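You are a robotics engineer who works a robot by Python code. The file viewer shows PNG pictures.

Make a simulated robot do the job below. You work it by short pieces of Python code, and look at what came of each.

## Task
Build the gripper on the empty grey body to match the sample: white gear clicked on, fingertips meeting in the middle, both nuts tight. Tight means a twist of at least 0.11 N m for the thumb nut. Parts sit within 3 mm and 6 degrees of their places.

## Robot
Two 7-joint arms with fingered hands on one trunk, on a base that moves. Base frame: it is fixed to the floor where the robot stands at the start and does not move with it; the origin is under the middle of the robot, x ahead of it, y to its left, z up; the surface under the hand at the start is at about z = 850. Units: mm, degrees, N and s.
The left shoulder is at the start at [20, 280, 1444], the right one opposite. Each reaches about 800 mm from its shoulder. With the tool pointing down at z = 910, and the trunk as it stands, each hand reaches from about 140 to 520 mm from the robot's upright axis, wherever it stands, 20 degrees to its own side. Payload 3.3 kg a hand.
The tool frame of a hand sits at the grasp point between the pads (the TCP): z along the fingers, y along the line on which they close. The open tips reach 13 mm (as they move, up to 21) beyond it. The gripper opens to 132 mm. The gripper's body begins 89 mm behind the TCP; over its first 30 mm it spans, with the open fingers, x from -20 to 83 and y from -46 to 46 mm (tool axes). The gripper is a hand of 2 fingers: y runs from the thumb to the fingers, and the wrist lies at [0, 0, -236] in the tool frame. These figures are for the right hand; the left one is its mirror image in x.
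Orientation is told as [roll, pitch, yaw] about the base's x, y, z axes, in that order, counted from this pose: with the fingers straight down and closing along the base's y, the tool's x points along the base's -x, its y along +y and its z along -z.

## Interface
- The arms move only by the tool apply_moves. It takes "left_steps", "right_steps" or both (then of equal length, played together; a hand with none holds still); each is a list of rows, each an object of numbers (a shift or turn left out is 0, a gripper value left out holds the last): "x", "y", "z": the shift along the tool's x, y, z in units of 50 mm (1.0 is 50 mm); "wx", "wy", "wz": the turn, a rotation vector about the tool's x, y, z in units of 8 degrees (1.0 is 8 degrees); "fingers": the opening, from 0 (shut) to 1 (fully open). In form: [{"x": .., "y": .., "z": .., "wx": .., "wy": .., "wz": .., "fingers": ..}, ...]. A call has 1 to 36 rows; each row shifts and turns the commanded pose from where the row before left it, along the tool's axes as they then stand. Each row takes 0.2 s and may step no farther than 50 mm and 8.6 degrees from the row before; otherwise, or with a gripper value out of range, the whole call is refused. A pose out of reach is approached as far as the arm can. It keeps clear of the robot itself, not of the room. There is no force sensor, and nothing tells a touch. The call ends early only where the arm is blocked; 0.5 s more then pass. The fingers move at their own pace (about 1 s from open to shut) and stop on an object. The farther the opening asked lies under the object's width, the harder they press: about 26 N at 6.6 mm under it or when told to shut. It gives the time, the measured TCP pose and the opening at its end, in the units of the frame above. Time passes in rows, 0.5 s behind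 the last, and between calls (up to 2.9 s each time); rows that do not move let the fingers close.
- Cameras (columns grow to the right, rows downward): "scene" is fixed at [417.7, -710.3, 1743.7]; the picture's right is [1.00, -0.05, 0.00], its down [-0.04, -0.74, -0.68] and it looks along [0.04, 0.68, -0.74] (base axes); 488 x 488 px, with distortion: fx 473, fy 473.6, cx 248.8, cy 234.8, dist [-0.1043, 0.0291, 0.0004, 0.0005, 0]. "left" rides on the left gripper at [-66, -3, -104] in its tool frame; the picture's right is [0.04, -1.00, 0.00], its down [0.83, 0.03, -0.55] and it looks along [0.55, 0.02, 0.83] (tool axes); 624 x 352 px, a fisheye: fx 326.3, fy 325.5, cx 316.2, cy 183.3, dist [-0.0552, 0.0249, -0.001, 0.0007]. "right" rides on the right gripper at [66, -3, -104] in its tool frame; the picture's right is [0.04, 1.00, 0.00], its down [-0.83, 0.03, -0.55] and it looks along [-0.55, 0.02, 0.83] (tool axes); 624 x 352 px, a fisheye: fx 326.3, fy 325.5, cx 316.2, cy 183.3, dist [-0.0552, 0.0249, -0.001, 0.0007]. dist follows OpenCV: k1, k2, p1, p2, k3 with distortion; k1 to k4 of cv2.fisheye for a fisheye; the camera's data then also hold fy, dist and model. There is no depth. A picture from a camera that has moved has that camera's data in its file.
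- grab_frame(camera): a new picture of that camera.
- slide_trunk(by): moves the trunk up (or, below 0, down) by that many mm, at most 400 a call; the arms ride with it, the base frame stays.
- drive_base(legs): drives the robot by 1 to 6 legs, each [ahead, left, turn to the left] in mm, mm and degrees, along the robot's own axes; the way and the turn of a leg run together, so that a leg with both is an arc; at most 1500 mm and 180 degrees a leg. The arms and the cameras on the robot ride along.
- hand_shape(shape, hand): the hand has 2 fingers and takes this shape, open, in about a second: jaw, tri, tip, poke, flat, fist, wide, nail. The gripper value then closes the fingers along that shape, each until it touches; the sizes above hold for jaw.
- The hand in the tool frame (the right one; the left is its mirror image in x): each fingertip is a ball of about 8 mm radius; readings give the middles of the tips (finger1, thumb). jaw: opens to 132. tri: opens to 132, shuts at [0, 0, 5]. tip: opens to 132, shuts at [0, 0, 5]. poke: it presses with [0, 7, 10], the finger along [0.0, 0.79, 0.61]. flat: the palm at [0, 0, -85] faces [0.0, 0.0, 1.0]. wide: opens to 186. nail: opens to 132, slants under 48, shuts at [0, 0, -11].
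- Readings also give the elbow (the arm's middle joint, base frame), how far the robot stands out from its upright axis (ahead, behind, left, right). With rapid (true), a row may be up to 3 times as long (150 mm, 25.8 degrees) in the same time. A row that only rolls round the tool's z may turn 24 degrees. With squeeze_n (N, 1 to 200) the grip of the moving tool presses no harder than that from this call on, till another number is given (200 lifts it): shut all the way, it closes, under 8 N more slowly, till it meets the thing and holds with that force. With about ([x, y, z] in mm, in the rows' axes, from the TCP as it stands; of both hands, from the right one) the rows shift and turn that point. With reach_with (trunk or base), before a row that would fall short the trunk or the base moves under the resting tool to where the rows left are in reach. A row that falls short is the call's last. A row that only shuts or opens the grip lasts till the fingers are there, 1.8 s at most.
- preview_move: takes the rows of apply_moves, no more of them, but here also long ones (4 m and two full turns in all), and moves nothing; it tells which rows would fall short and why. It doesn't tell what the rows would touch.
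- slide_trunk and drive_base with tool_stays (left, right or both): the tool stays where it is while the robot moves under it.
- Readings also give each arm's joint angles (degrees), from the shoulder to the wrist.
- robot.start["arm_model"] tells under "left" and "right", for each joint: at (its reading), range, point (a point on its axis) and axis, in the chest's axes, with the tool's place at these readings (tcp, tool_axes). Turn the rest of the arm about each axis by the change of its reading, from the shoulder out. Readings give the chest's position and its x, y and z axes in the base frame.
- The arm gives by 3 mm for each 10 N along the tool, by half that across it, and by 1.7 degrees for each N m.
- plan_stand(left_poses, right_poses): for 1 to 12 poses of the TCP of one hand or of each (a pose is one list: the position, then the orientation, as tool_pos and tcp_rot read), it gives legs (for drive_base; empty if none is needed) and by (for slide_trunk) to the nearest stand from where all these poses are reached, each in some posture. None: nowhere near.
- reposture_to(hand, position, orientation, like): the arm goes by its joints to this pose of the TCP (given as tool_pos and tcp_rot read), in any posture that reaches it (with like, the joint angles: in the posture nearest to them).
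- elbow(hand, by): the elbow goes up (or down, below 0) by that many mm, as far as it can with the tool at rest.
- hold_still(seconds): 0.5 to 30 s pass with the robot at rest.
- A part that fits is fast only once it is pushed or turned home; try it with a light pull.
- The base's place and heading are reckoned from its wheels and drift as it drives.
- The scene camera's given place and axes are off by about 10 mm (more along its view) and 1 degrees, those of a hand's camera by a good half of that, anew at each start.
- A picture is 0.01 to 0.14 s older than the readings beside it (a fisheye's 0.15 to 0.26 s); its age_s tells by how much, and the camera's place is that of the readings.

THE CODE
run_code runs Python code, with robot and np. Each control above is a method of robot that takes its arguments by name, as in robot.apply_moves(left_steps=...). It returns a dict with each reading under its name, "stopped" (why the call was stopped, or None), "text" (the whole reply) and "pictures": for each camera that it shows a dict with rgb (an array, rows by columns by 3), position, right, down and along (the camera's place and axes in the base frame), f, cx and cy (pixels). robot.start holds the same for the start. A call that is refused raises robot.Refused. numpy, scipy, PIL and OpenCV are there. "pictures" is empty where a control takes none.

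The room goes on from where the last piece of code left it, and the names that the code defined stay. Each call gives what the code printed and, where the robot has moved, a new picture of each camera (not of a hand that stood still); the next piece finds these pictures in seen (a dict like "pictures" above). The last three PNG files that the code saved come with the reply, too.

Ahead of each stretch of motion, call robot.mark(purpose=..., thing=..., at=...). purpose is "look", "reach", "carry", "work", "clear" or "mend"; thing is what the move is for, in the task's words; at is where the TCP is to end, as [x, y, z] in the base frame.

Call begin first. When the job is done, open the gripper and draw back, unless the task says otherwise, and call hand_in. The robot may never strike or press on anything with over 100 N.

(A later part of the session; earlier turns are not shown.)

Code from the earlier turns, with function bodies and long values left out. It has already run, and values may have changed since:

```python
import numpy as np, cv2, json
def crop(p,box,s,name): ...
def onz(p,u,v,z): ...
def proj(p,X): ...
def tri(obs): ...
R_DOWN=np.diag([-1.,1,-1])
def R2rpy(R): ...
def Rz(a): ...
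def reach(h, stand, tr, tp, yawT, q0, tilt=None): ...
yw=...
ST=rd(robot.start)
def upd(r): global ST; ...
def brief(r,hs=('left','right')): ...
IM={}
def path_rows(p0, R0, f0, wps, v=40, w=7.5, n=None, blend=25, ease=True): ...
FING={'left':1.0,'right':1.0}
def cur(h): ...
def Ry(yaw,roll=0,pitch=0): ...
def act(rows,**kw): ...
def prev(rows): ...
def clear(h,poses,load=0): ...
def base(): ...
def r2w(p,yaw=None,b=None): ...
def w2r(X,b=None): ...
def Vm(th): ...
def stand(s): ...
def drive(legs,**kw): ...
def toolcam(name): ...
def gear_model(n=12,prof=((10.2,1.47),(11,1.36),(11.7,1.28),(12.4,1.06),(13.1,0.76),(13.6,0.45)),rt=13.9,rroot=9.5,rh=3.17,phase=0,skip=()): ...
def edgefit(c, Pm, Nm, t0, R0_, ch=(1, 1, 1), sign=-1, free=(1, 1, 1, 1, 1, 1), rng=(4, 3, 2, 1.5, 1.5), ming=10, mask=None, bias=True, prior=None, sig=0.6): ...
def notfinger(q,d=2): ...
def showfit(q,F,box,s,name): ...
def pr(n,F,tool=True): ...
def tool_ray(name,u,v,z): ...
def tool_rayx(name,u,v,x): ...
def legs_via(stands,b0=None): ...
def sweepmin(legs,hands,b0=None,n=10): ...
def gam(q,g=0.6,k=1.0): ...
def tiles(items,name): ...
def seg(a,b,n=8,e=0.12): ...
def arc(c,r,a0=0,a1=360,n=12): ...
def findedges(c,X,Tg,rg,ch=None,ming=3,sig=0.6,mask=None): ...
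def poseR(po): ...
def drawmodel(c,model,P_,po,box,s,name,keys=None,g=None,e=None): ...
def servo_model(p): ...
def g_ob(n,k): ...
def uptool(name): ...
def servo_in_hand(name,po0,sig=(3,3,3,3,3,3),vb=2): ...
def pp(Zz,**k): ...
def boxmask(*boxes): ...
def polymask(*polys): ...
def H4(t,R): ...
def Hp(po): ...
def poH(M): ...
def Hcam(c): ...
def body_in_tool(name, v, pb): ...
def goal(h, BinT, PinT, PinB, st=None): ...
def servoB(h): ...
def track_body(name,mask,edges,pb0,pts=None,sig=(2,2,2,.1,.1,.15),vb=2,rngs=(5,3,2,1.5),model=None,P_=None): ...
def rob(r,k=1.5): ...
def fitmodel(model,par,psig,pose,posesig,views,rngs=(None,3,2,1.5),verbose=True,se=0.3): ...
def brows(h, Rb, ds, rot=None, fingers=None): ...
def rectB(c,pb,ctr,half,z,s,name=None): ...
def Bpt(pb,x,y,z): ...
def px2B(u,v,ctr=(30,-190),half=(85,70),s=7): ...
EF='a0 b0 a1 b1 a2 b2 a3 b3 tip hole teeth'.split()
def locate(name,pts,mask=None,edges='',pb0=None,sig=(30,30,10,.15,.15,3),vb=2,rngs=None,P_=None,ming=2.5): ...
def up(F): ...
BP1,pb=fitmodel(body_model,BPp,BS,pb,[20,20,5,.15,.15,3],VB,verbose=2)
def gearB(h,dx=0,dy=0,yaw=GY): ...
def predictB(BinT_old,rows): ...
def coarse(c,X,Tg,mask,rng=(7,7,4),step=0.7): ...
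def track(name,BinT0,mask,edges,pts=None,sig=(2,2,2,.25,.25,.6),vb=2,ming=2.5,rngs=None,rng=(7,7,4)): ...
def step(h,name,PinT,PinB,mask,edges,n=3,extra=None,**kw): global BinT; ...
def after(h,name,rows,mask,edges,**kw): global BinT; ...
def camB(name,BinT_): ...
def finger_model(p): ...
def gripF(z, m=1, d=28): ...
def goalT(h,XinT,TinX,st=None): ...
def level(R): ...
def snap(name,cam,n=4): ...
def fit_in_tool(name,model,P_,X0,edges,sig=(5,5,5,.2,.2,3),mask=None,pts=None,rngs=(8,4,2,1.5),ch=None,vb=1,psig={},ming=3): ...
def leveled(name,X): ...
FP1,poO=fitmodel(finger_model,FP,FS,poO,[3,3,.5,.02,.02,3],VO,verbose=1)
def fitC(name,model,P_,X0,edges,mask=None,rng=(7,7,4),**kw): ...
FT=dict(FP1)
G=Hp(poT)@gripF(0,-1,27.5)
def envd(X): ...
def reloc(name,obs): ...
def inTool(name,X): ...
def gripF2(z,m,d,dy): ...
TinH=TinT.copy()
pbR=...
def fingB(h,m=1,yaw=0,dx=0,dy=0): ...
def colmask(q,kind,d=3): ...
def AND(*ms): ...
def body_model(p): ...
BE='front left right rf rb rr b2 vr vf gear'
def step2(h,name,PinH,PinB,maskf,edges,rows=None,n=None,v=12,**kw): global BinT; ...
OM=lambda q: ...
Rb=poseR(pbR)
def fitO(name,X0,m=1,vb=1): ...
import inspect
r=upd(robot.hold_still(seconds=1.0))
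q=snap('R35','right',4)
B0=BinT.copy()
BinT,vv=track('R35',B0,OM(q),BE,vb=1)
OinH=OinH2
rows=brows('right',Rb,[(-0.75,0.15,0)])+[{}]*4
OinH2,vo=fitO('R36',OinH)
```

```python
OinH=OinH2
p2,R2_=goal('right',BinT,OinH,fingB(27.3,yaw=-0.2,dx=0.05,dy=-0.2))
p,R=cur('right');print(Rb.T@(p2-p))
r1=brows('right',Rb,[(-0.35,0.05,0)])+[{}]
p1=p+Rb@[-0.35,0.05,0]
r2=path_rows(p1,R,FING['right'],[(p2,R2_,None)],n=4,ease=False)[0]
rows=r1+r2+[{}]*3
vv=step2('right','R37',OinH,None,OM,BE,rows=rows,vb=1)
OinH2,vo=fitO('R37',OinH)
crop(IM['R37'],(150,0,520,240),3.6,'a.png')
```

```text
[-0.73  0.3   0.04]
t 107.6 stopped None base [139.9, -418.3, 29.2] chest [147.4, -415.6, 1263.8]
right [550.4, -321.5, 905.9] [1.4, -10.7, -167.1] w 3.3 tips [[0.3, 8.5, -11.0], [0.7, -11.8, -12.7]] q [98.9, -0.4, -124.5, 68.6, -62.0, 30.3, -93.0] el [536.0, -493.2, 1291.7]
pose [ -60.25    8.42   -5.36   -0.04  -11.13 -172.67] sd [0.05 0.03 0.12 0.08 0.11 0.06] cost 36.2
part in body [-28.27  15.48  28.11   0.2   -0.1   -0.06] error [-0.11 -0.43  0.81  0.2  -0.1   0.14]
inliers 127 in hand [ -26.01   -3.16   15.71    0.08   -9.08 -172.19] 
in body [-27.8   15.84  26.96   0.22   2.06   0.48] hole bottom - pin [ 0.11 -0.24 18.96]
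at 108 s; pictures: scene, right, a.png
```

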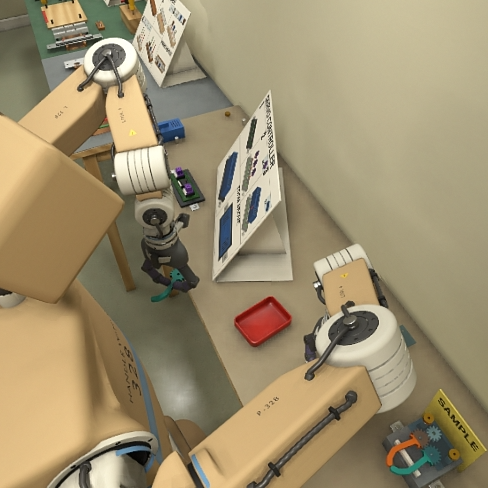

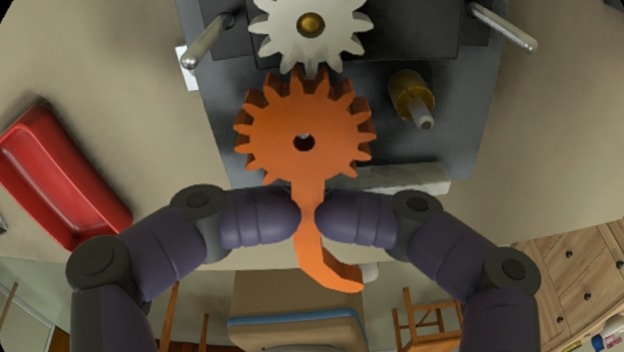

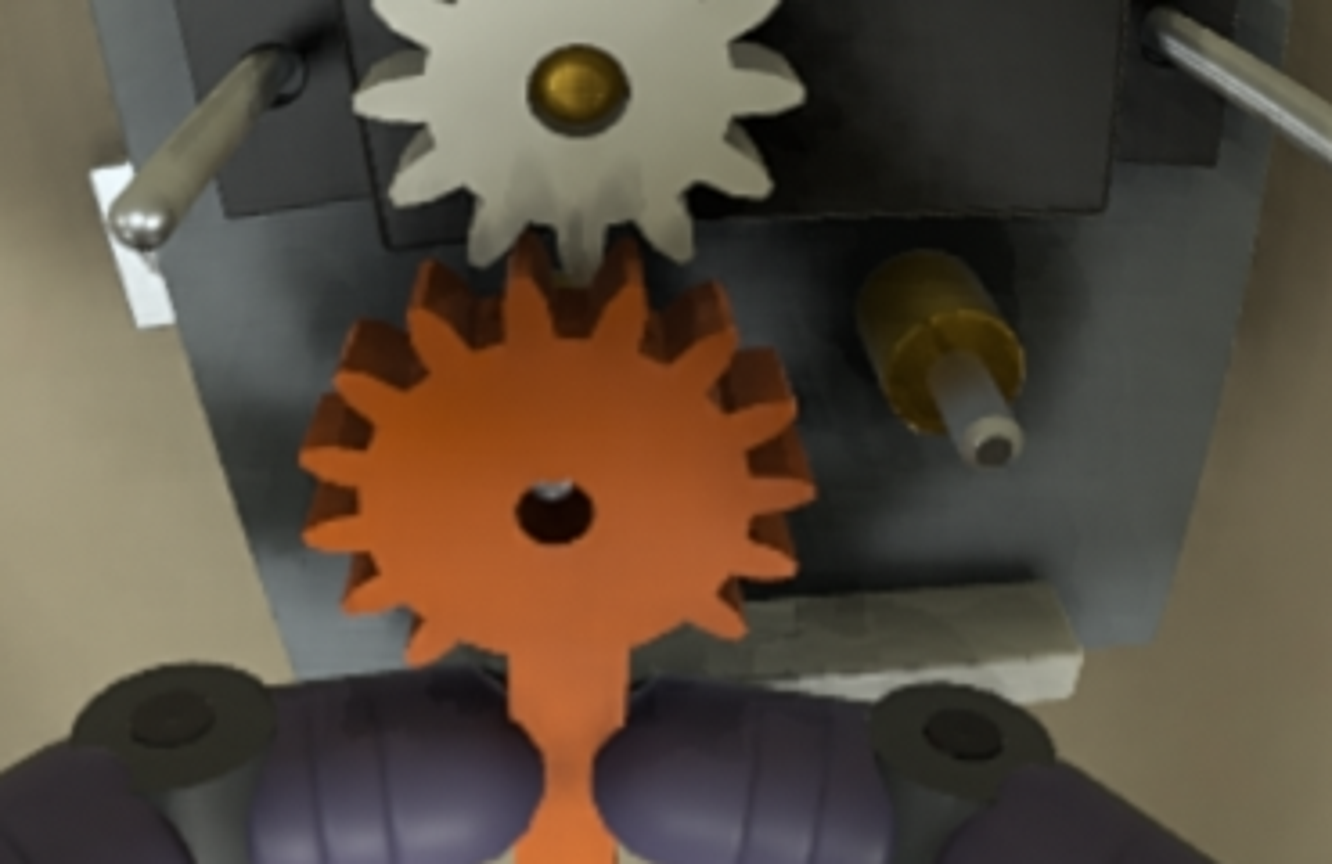

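```python
OinH=OinH2
rows=brows('right',Rb,[(-0.15,0.25,-1.2),(0,0.05,-1.4),(0,0,-1.4)])+[{}]*3
vv=step2('right','R38',OinH,None,OM,BE,rows=rows,vb=1)
OinH2,vo=fitO('R38',OinH)
crop(IM['R38'],(150,0,520,240),3.6,'a.png')
```

```text
t 108.9 stopped None base [139.9, -418.3, 29.2] chest [147.1, -415.6, 1263.8]
right [550.5, -319.9, 902.6] [1.5, -10.8, -167.0] w 3.3 tips [[0.3, 8.5, -11.0], [0.7, -11.8, -12.7]] q [98.4, -0.6, -124.8, 68.1, -61.7, 30.1, -93.2] el [536.9, -490.3, 1286.1]
pose [ -59.41    8.29   -1.05    0.12  -11.35 -172.76] sd [0.05 0.03 0.12 0.07 0.13 0.07] cost 45.8
part in body [-27.77  15.62  22.64   0.07   2.27   0.56] error [ 0.21 -0.52 -0.32 -0.14  0.22  0.08]
inliers 124 in hand [ -25.89   -3.44   16.06   -0.19   -9.87 -171.69] 
in body [-27.79  15.91  22.99  -0.1    1.48   1.05] hole bottom - pin [ 0.21 -0.22 15.  ]
at 109 s; pictures: scene, right, a.png
```

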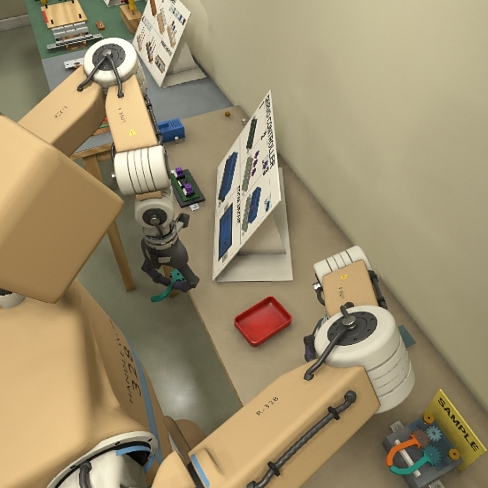

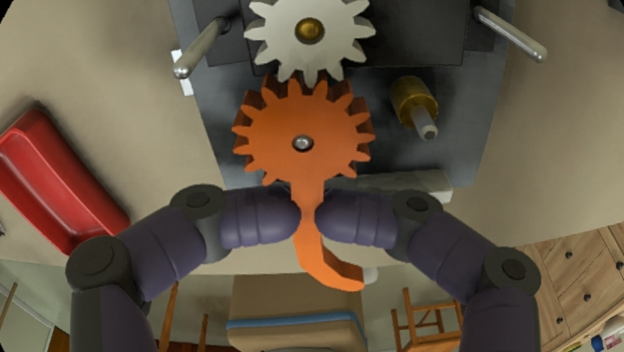

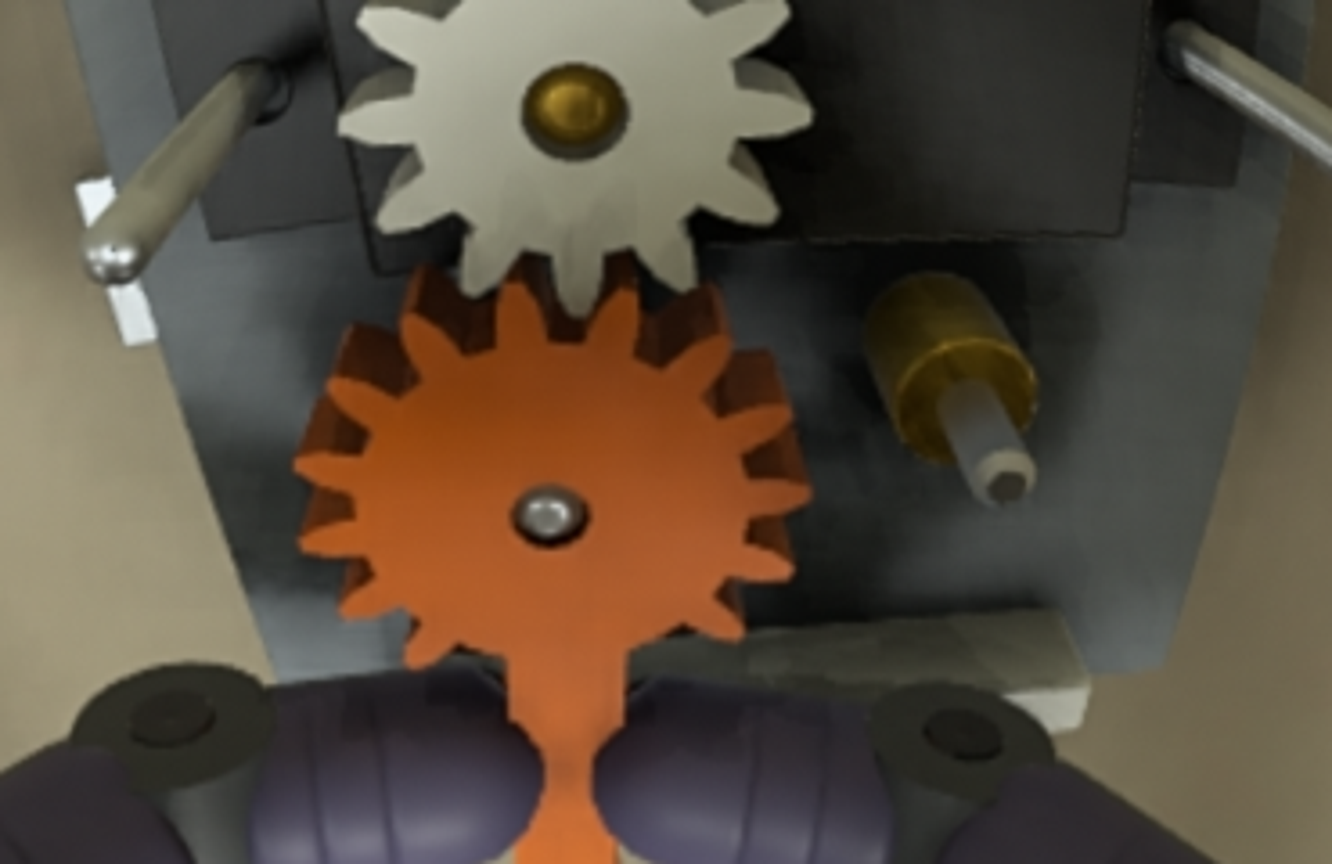

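```python
OinH=OinH2
rows=brows('right',Rb,[(-0.15,0.3,-1.6),(0,0.1,-1.6)])+[{}]*3
vv=step2('right','R39',OinH,None,OM,BE,rows=rows,vb=1)
OinH2,vo=fitO('R39',OinH)
crop(IM['R39'],(150,0,520,240),3.6,'a.png')
```

```text
t 110.0 stopped None base [140.0, -418.3, 29.2] chest [147.4, -415.5, 1263.8]
right [550.1, -322.5, 900.2] [1.5, -10.8, -167.1] w 3.3 tips [[0.3, 8.5, -11.0], [0.7, -11.8, -12.7]] q [98.0, -0.6, -124.9, 68.1, -61.5, 29.9, -93.1] el [539.8, -488.3, 1286.3]
pose [ -59.16    8.43    1.65   -0.01  -11.35 -172.7 ] sd [0.05 0.03 0.11 0.07 0.13 0.07] cost 43.0
part in body [-28.05  15.99  20.33   0.03   1.48   1.  ] error [-0.08 -0.31  0.53  0.12  0.   -0.05]
inliers 113 in hand [ -25.81   -3.37   16.09   -0.21  -10.14 -171.81] 
in body [-28.13  15.93  20.37  -0.02   1.21   0.88] hole bottom - pin [-0.09 -0.19 12.37]
at 110 s; pictures: scene, a.png
```

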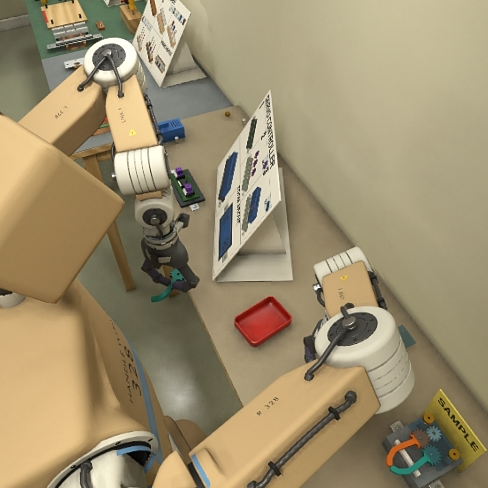

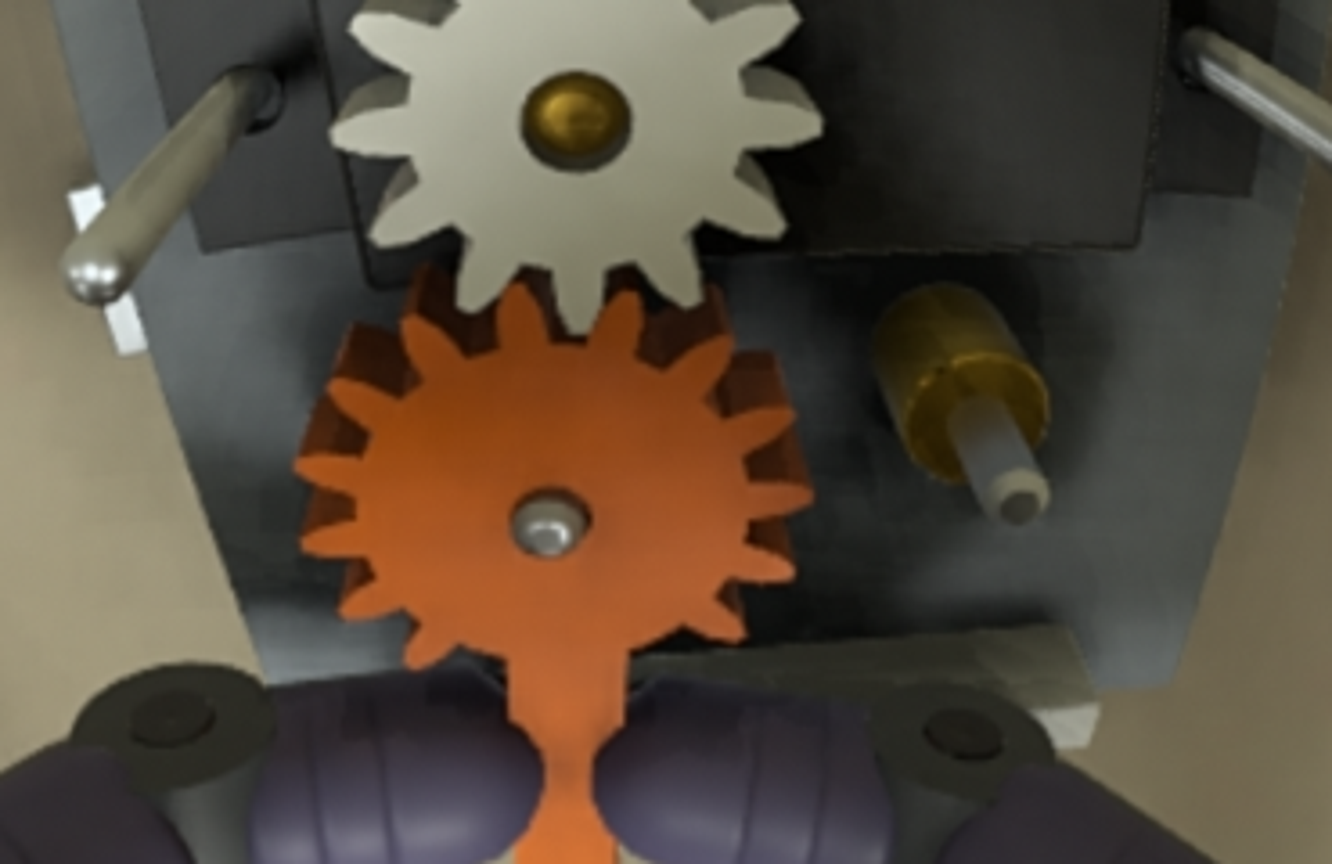

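```python
OinH=OinH2
print('TCP in body',poH(np.linalg.inv(BinT)))
p,R=cur('right')
robot.mark(purpose='clear',thing='orange finger',at=list(p+[0,0,55]))
rows=[{'fingers':0.17},{}]+path_rows(p,R,0.17,[(p+[0,0,20],R,None),(p+Rb@[-8,-4,58],Ry(-167),None)],v=18)[0]+[{}]*2
B0=predictB(BinT,rows)
r=act({'right':rows});q=snap('R40','right',4)
BinT,vv=track('R40',B0,AND(polymask([(0,200),(624,200),(624,352),(0,352)]),colmask(q,'orange')),BE,vb=2)
X,vo=fitO('R40',BinT@fingB(20))
crop(IM['R40'],(150,0,520,260),3.6,'a.png')
```

```text
TCP in body [-56.81  15.87   9.72   1.45 -11.26 172.56]
t 112.8 stopped None base [139.9, -418.3, 29.2] chest [145.9, -416.2, 1264.8]
right [544.7, -328.9, 957.0] [-0.4, -0.3, -166.8] w 23.3 tips [[0.1, 19.1, -11.2], [-0.1, -19.7, -11.1]] q [108.4, 6.6, -118.4, 91.9, -62.7, 16.7, -78.9] el [546.7, -526.7, 1343.4]
R40 [-0. -0.  0. -0.  0. -0.] {'front': (8, 0.2), 'left': (8, 0.28), 'right': (7, -0.29), 'rf': (8, -0.15), 'rb': (8, 0.14), 'rr': (3, -0.08), 'b2': (11, -0.38), 'vr': (1, 0.7), 'vf': (4, 0.73), 'gear': (21, -0.39)}
pose [ -65.08    3.55  -67.37   -0.52   -0.04 -172.45] sd [0.07 0.06 0.23 0.13 0.16 0.09] cost 34.6
inliers 131 in hand [ -35.13   -8.68  -46.25   -0.12   -0.03 -170.57] 
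in body [-28.07  15.86  21.29   0.4   -0.01   1.88] hole bottom - pin [ 0.14 -0.19 13.29]
at 113 s; pictures: scene, right, a.png
```

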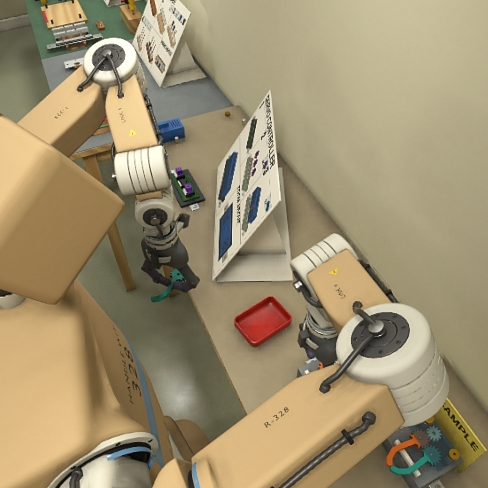

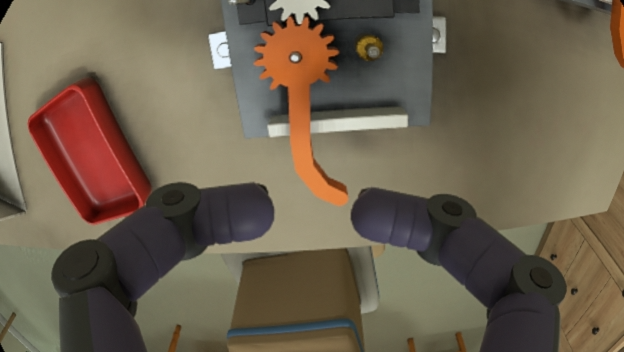

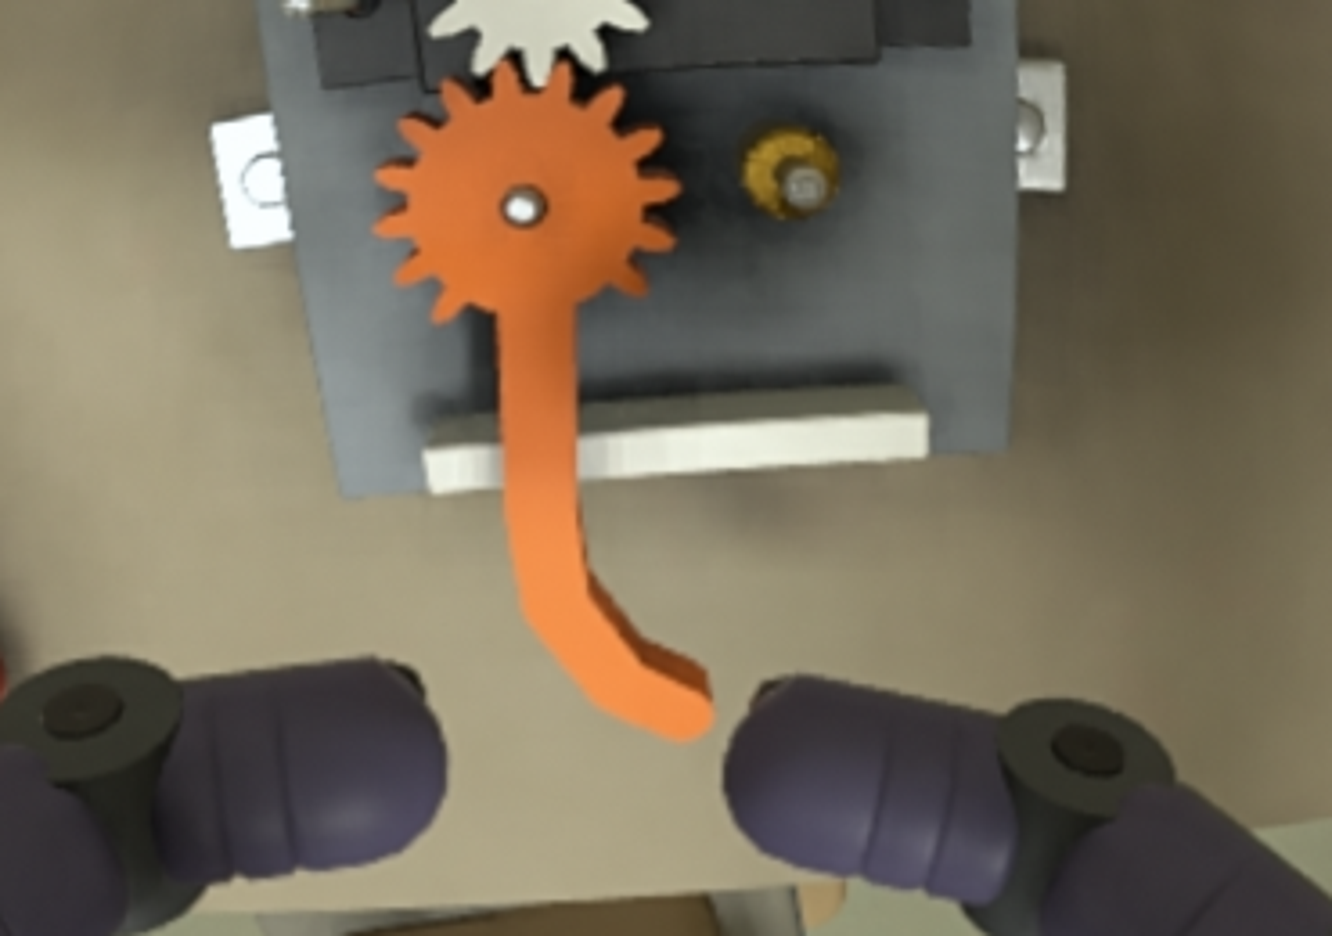

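```python
print('TCP in body',poH(np.linalg.inv(BinT)))
OB=np.linalg.inv(BinT)@X;tip=(OB@np.r_[finger_model(FP1)[0]['tip'],1])[:3];print('tip',tip)
c=uptool('R40')
for uv in [(273.6,215),(351.4,215)]: print(onz(c,uv,11.2))
def TB(x,y,z,yaw): return H4([x,y,z],Rz(yaw))
yw=175
G=TB(0,0,0,yw);ball=(G@[0,19.4,11.2,1])[:3];print(ball)
tgt=np.array([tip[0],tip[1]-4.58-8-3.0,18.0])-ball;print(tgt)
p2,R2_=goalT('right',BinT,TB(*tgt,yw));p,R=cur('right');print(p,p2,R2rpy(R2_))
rows,poses=path_rows(p,R,0.17,[(p2+[0,0,22],R2_,None),(p2,R2_,None)],v=16)
print(len(rows),prev({'right':rows}))
```

```text
TCP in body [-64.    11.45  67.52  -0.51  -0.11 172.45]
tip [-100.81    2.26   21.19]
Traceback (most recent call last):
  File "code106", line 4, in <module>
    for uv in [(273.6,215),(351.4,215)]: print(onz(c,uv,11.2))
                                               ~~~^^^^^^^^^^^
TypeError: onz() missing 1 required positional argument: 'z'
at 113 s; pictures: none, as the robot has not moved
```

```python
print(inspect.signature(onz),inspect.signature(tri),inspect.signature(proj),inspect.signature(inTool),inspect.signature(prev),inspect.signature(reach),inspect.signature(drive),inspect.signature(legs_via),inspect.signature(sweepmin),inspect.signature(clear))
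for uv in [(273.6,215),(351.4,215)]: print(onz(c,*uv,11.2))
def TB(x,y,z,yaw): return H4([x,y,z],Rz(yaw))
yw=175
G=TB(0,0,0,yw);ball=(G@[0,19.4,11.2,1])[:3];print(ball)
tgt=np.array([tip[0],tip[1]-4.58-8-3.0,18.0])-ball;print(tgt)
p2,R2_=goalT('right',BinT,TB(*tgt,yw));p,R=cur('right');print(p,p2,R2rpy(R2_))
rows,poses=path_rows(p,R,0.17,[(p2+[0,0,22],R2_,None),(p2,R2_,None)],v=16)
print(len(rows),prev({'right':rows}))
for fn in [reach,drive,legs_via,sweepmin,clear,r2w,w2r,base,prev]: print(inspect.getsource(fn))
```

```text
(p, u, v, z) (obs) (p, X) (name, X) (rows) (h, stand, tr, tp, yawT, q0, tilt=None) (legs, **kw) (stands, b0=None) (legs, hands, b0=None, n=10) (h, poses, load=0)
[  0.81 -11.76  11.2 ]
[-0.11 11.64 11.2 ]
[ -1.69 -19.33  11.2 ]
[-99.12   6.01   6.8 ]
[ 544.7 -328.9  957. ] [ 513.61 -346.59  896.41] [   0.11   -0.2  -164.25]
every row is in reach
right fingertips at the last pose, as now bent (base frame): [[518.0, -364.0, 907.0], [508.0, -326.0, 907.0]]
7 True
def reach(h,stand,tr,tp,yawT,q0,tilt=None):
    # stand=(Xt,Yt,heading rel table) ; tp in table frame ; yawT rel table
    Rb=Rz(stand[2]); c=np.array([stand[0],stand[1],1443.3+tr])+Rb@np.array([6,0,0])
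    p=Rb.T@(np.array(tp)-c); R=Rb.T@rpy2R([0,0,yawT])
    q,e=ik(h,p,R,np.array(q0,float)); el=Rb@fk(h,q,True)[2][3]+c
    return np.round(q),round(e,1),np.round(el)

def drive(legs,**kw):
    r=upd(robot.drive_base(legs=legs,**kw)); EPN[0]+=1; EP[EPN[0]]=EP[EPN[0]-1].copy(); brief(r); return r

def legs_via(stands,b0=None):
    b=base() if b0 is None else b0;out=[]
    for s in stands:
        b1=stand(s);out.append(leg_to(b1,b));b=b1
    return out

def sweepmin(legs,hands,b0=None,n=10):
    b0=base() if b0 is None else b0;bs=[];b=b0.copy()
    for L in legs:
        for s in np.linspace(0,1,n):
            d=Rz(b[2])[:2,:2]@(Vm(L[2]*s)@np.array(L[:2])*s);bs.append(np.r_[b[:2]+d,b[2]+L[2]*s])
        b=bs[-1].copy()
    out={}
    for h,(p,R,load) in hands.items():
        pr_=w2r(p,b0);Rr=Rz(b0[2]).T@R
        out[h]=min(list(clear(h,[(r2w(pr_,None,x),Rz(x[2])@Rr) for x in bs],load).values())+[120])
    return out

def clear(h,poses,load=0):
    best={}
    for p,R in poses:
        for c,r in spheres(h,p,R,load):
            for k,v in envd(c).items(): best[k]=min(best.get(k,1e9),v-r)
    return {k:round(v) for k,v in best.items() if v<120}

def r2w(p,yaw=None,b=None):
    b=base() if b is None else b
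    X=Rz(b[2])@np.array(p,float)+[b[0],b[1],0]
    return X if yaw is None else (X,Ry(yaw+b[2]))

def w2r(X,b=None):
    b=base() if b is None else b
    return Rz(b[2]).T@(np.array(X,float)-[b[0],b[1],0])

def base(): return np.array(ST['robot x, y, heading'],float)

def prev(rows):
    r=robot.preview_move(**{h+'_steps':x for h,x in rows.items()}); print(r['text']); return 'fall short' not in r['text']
at 113 s; pictures: scene
```

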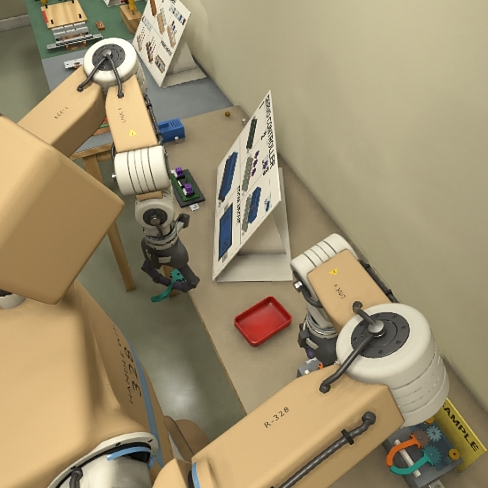

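```python
ball=(G@[0,24.1,11.2,1])[:3]
tgt=np.array([tip[0],tip[1]-4.58-8-3.0,18.0])-ball
p2,R2_=goalT('right',BinT,TB(*tgt,yw));p,R=cur('right')
robot.mark(purpose='mend',thing='orange finger',at=list(p2))
rows=path_rows(p,R,0.17,[(p2+[0,0,22],R2_,0.24),(p2,R2_,0.24)],v=16)[0]+[{}]*2
B0=predictB(BinT,rows)
r=act({'right':rows});q=snap('R41','right',4)
RM=lambda q:AND(polymask([(0,180),(624,180),(624,352),(0,352)]),colmask(q,'orange'))
BinT,vv=track('R41',B0,RM(q),'front left right rf rb rr b2',vb=2)
X,vo=fitO('R41',BinT@fingB(20,yaw=1.88))
print('TCP in body',poH(np.linalg.inv(BinT)),tgt)
crop(IM['R41'],(150,0,520,260),3.6,'a.png')
```

```text
t 114.7 stopped None base [139.9, -418.3, 29.2] chest [145.7, -416.2, 1264.8]
right [511.5, -341.7, 895.7] [0.3, -0.1, -164.5] w 30.0 tips [[0.6, 24.8, -10.7], [-0.7, -23.4, -11.0]] q [100.7, 5.2, -120.6, 96.7, -59.6, 6.6, -75.8] el [551.7, -515.8, 1304.1]
R41 [-0.  0. -0. -0. -0. -0.] {'front': (5, -0.44), 'left': (4, -0.02), 'right': (4, 0.08), 'rf': (8, 0.02), 'rb': (8, 0.21), 'rr': (3, -0.09), 'b2': (0, None)}
pose [ -99.95    2.     -6.19    0.24   -0.4  -174.72] sd [0.06 0.17 0.22 0.2  0.2  0.12] cost 12.6
inliers 45 in hand [ -70.37  -10.74   15.92   -2.02   -1.49 -173.49] 
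in body [-28.13  15.51  22.25  -2.25  -1.08   1.23] hole bottom - pin [ 0.23 -0.92 14.26]
TCP in body [-99.3   11.22   6.85   0.27  -0.38 174.72] [-98.71  10.69   6.8 ]
at 115 s; pictures: scene, right, a.png
```

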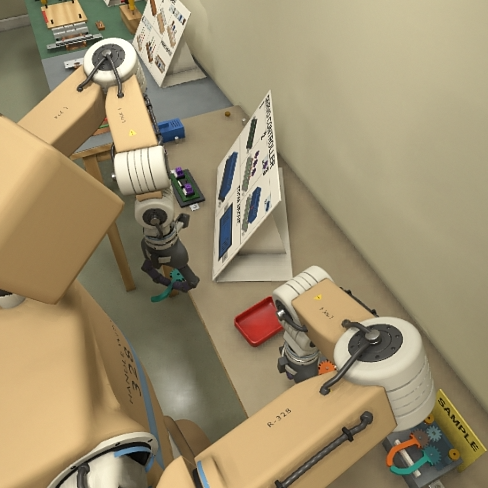

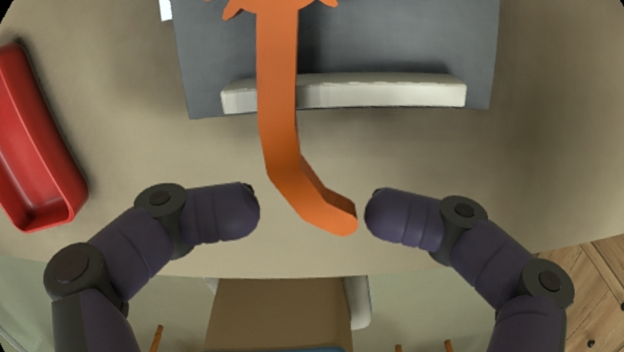

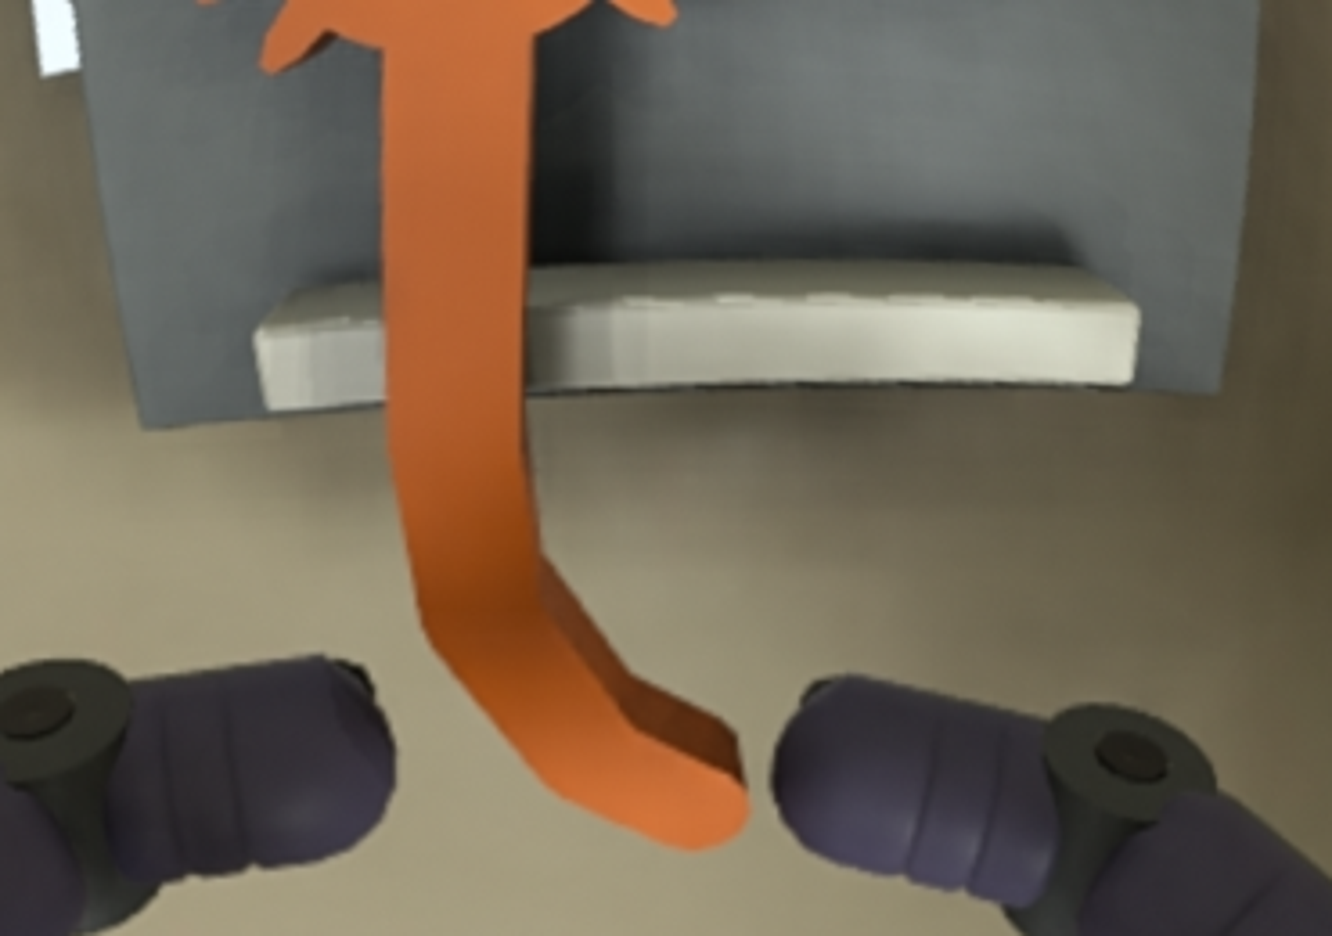

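```python
rows=brows('right',Rb,[(0,2.4,0),(0,2.0,0),(0,1.5,0)])+[{}]*3
B0=predictB(BinT,rows);Xold=np.linalg.inv(BinT)@X
r=act({'right':rows});q=snap('R42','right',4)
BinT,vv=track('R42',B0,RM(q),'front left right rf rb rr b2',vb=1)
def fingyaw(name,m,yaw0,BinT_,mask=None,edges=None):
    q=IM[name];P_=FP1 if m>0 else FT;ch=(1,0,-0.5) if m>0 else (-1,1,0.5)
    X,vo=fit_in_tool(name,finger_model,P_,BinT_@fingB(20,m,yaw0),edges or EF,sig=(.4,.4,1.5,.3,.3,3),mask=mask or notfinger(q),ch=ch,rngs=(8,4,2,1.5),vb=0)
    M=np.linalg.inv(BinT_)@X;tip=(M@np.r_[finger_model(P_)[0]['tip'],1])[:3];print('finger',m,poH(M),'tip',tip,'inner edge y',tip[1]-m*P_['w'],len(vo['e']));return M,vo
OB,vo=fingyaw('R42',1,-0.5,BinT)
print('TCP in body',poH(np.linalg.inv(BinT)))
drawmodel(vo['cf'],finger_model,FP1,vo['po'],(150,0,520,260),3.6,'a.png',keys=EF);
```

```text
t 116.3 stopped None base [139.9, -418.3, 29.2] chest [145.7, -416.2, 1264.8]
right [509.3, -336.2, 895.6] [0.3, -0.1, -164.5] w 30.0 tips [[0.6, 24.8, -10.7], [-0.7, -23.4, -11.0]] q [100.5, 4.1, -120.4, 95.7, -59.7, 6.8, -75.6] el [547.1, -513.1, 1301.5]
pose [-101.05    7.95   -5.43    0.15   -0.25 -174.87] sd [0.06 0.17 0.22 0.2  0.2  0.12] cost 8.3
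finger 1 [-28.32  15.9   21.11  -0.17  -0.08  -1.25] tip [-101.7     6.3    21.04] inner edge y 1.7193362446413074 50
TCP in body [-99.91  16.97   5.81   0.17  -0.23 174.87]
at 116 s; pictures: scene, right, a.png
```

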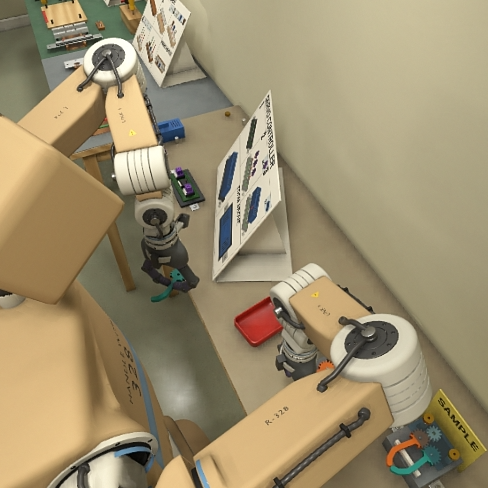

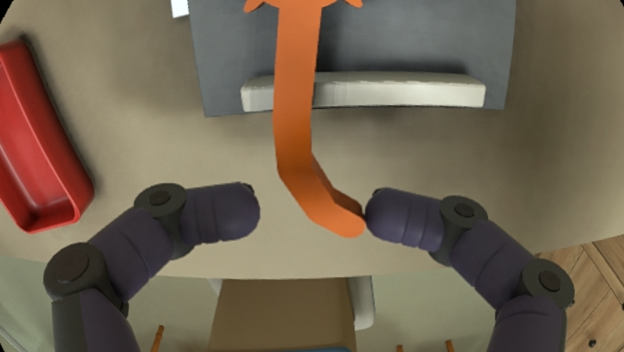

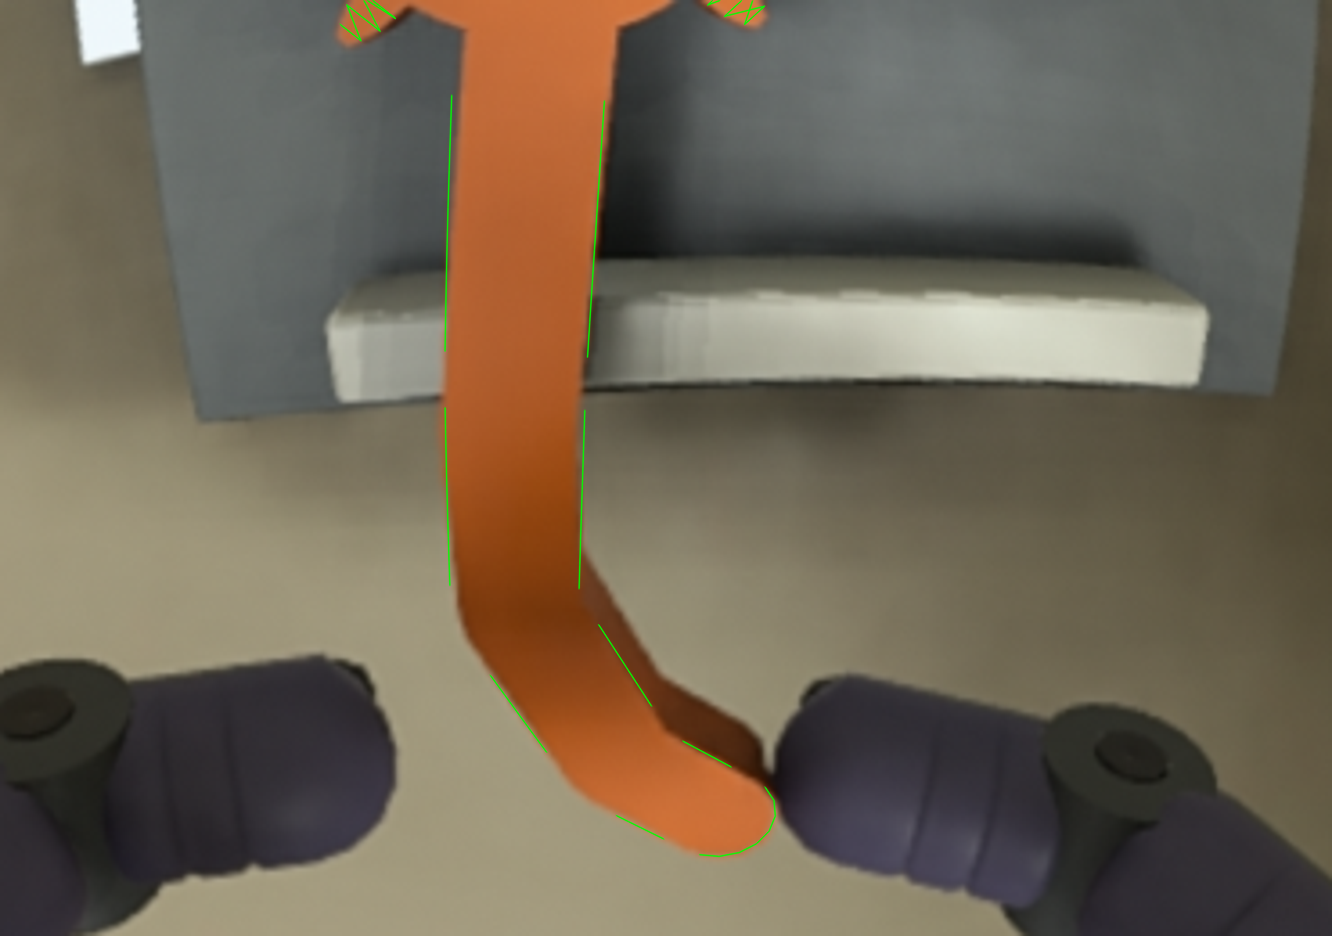

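```python
p,R=cur('right')
pc,Rc_=r2w((262,-185,985),-180)
wps=[(p+Rb@[-1,-4,3],R,None),(p+Rb@[-6,-5,35],R,None),(pc,Rc_,None)]
rows,poses=path_rows(p,R,FING['right'],wps,v=36,blend=6)
print(len(rows),[np.round(Rb.T@(a-p),1).tolist() for a,_ in poses[:4]])
r1=brows('right',Rb,[(-0.5,-3,1),(-2,-2,14)])
p1=p+Rb@[-2.5,-5,15]
r2,poses=path_rows(p1,R,FING['right'],[(p1+Rb@[-15,0,40],R,None),(pc,Rc_,None)],v=42)
rowsR=r1+r2;prev({'right':rowsR});print(clear('right',poses))
legs=legs_via([(15,-440,-25)]);print(legs)
pl,Rl=cur('left');print(sweepmin(legs,{'left':(pl,Rl,50),'right':(pc,Rc_,0)}))
qL=ST['left_joint angles']
for st_ in [(15,-440,-25),(0,-440,-20),(-10,-430,-20),(-22,-415,-15),(-22,-415,-25)]:
    print(st_,reach('left',st_,-180,(398,-527,900),5,qL),reach('left',st_,-180,(380,-527,970),5,qL))
```

```text
7 [[-2.1, -4.2, 10.0], [-7.1, -6.3, 34.5], [-25.8, -25.3, 48.0], [-45.2, -45.1, 60.8]]
every row is in reach
right fingertips at the last pose, as now bent (base frame): [[471.0, -472.0, 996.0], [448.0, -430.0, 996.0]]
{}
[[37.385651992502574, 6.173790548304671, -32.8]]
{'left': 76, 'right': 120}
(15, -440, -25) (array([ 101.,   -1., -124.,   86.,  -57.,   13.,  -62.]), np.float64(0.0), array([ 400., -348., 1304.])) (array([ 109.,    1., -116.,   94.,  -63.,   18.,  -57.]), np.float64(0.0), array([ 395., -336., 1351.]))
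(0, -440, -20) (array([ 101.,   -9., -128.,   75.,  -53.,   21.,  -68.]), np.float64(0.0), array([ 356., -348., 1304.])) (array([ 110.,   -6., -120.,   84.,  -59.,   24.,  -64.]), np.float64(0.0), array([ 352., -334., 1352.]))
(-10, -430, -20) (array([ 101.,  -12., -131.,   70.,  -51.,   25.,  -69.]), np.float64(0.0), array([ 339., -349., 1302.])) (array([ 111.,   -9., -123.,   79.,  -58.,   27.,  -66.]), np.float64(0.0), array([ 336., -334., 1351.]))
(-22, -415, -15) (array([  93.,  -21., -123.,   45.,  -65.,   25.,  -89.]), np.float64(6.9), array([ 292., -344., 1262.])) (array([ 110.,  -21., -130.,   62.,  -54.,   38.,  -72.]), np.float64(0.1), array([ 284., -339., 1337.]))
(-22, -415, -25) (array([ 101.,   -8., -131.,   71.,  -52.,   23.,  -68.]), np.float64(0.0), array([ 346., -347., 1301.])) (array([ 110.,   -5., -123.,   79.,  -59.,   26.,  -65.]), np.float64(0.0), array([ 344., -333., 1350.]))
at 116 s; pictures: scene
```

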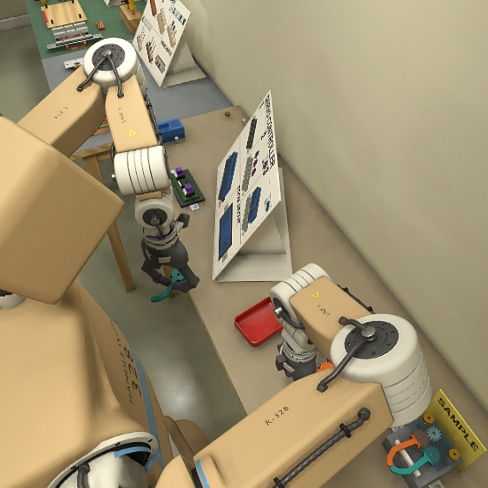

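```python
robot.mark(purpose='clear',thing='orange finger',at=list(pc))
r=act({'right':rowsR})
legs=legs_via([(-5,-432,-25)])
bn=stand((-5,-432,-25));pl,Rl=cur('left')
robot.mark(purpose='carry',thing='teal finger',at=list(r2w(w2r(pl),None,bn)))
r=drive(legs)
q=snap('L19','left',4);crop(q,(0,0,624,352),2.2,'a.png');print(pb,pbR)
```

```text
t 118.3 stopped None base [139.9, -418.3, 29.2] chest [146.5, -417.1, 1266.1]
right [460.6, -453.3, 985.8] [-0.2, 0.4, -150.8] w 30.0 tips [[0.6, 24.8, -10.7], [-0.7, -23.4, -11.0]] q [116.3, 22.5, -113.5, 137.2, -64.1, 6.2, -68.6] el [563.2, -604.0, 1374.3]
t 120.4 stopped None base [153.2, -403.9, -3.2] chest [161.2, -406.0, 1266.4]
left [419.3, -247.9, 979.5] [0.1, -0.1, 31.8] w 5.4 tips [[-0.1, 9.5, -10.7], [0.2, -12.0, -11.4]] q [112.1, 20.4, -109.5, 136.8, -67.8, 5.4, -31.0] el [460.9, -67.3, 1360.5]
right [405.4, -603.9, 985.6] [-0.1, 0.3, 176.8] w 30.0 tips [[0.6, 24.8, -10.7], [-0.7, -23.4, -11.0]] q [116.2, 22.4, -113.5, 137.0, -64.2, 6.4, -68.8] el [412.1, -786.5, 1375.1]
[ 608.86 -311.52  888.98   -0.08   -0.02   21.15] [ 607.48 -313.8   888.76   -0.03   -0.04   21.16]
at 120 s; pictures: scene, right, left, a.png
```

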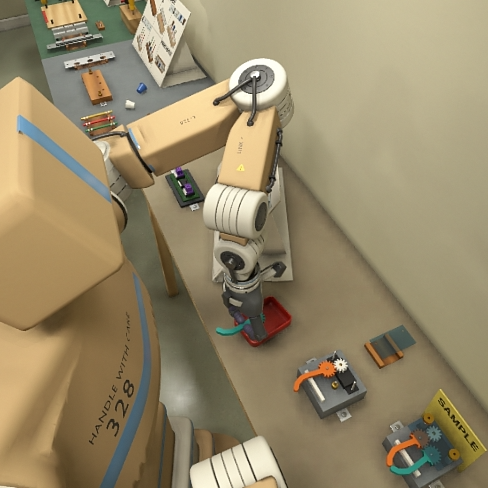

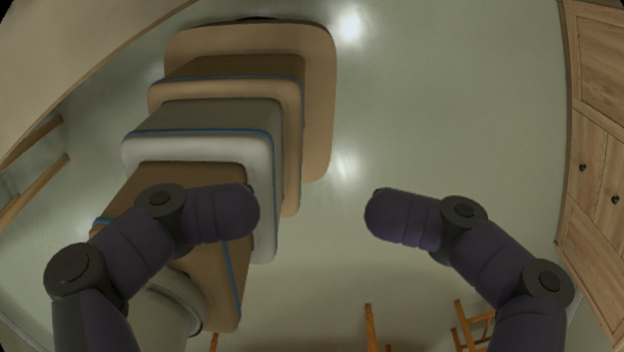

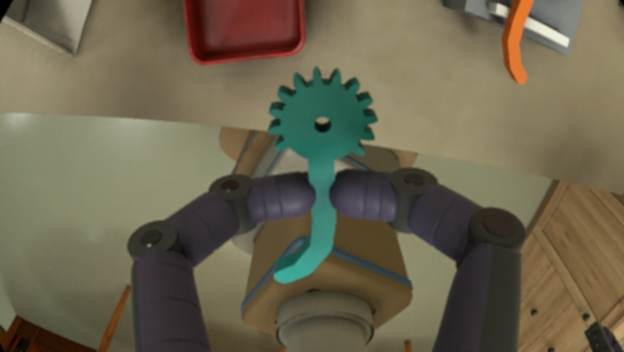

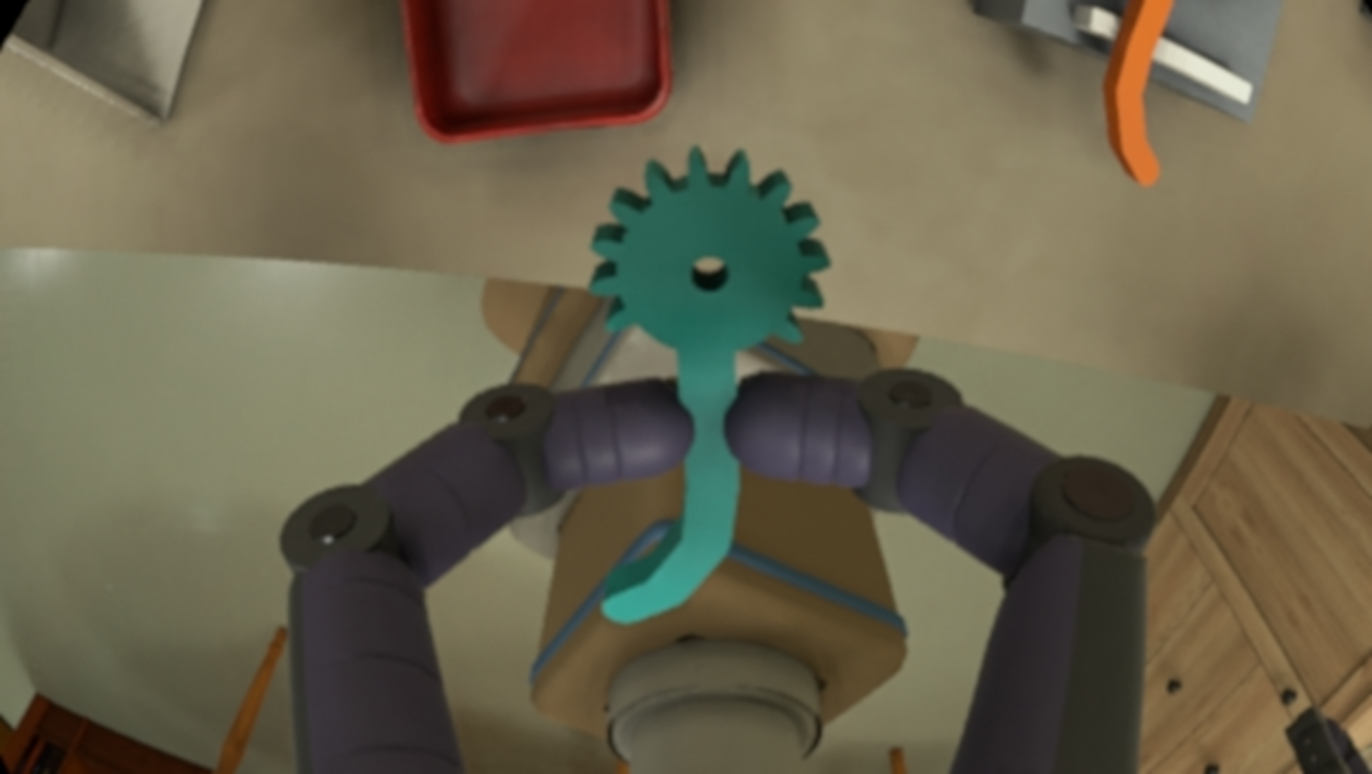

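```python
Rb=poseR(pbR)
G=Hp(pbR)@fingB(46,-1,yaw=1.0)@np.linalg.inv(TinH);p2,R2_=G[:3,3],level(G[:3,:3]@R_DOWN);print(p2,R2rpy(R2_))
p,R=cur('left')
robot.mark(purpose='carry',thing='teal finger',at=list(p2-[0,0,26]))
rows,poses=path_rows(p,R,FING['left'],[(p2+Rb@[-10,12,28],R2_,None),(p2,R2_,None)],v=36);rows+=[{}]*2
print(clear('left',poses,50))
if prev({'left':rows}):
    r=act({'left':rows},squeeze_n=16);q=snap('L20','left',4);crop(q,(0,0,624,352),2.2,'a.png')
```

```text
[ 562.44 -349.99  922.26] [ 0.    0.   28.32]
{}
every row is in reach
left fingertips at the last pose, as now bent (base frame): [[558.0, -341.0, 933.0], [568.0, -359.0, 934.0]]
t 123.1 stopped None base [153.2, -403.9, -3.1] chest [160.4, -407.6, 1265.6]
left [563.9, -350.0, 922.7] [0.2, -0.1, 28.6] w 3.6 tips [[-0.1, 9.5, -10.7], [-0.3, -11.3, -10.9]] q [101.0, -1.8, -117.7, 79.4, -64.2, 15.0, -66.2] el [476.7, -175.7, 1302.5]
at 123 s; pictures: scene, left, a.png
```

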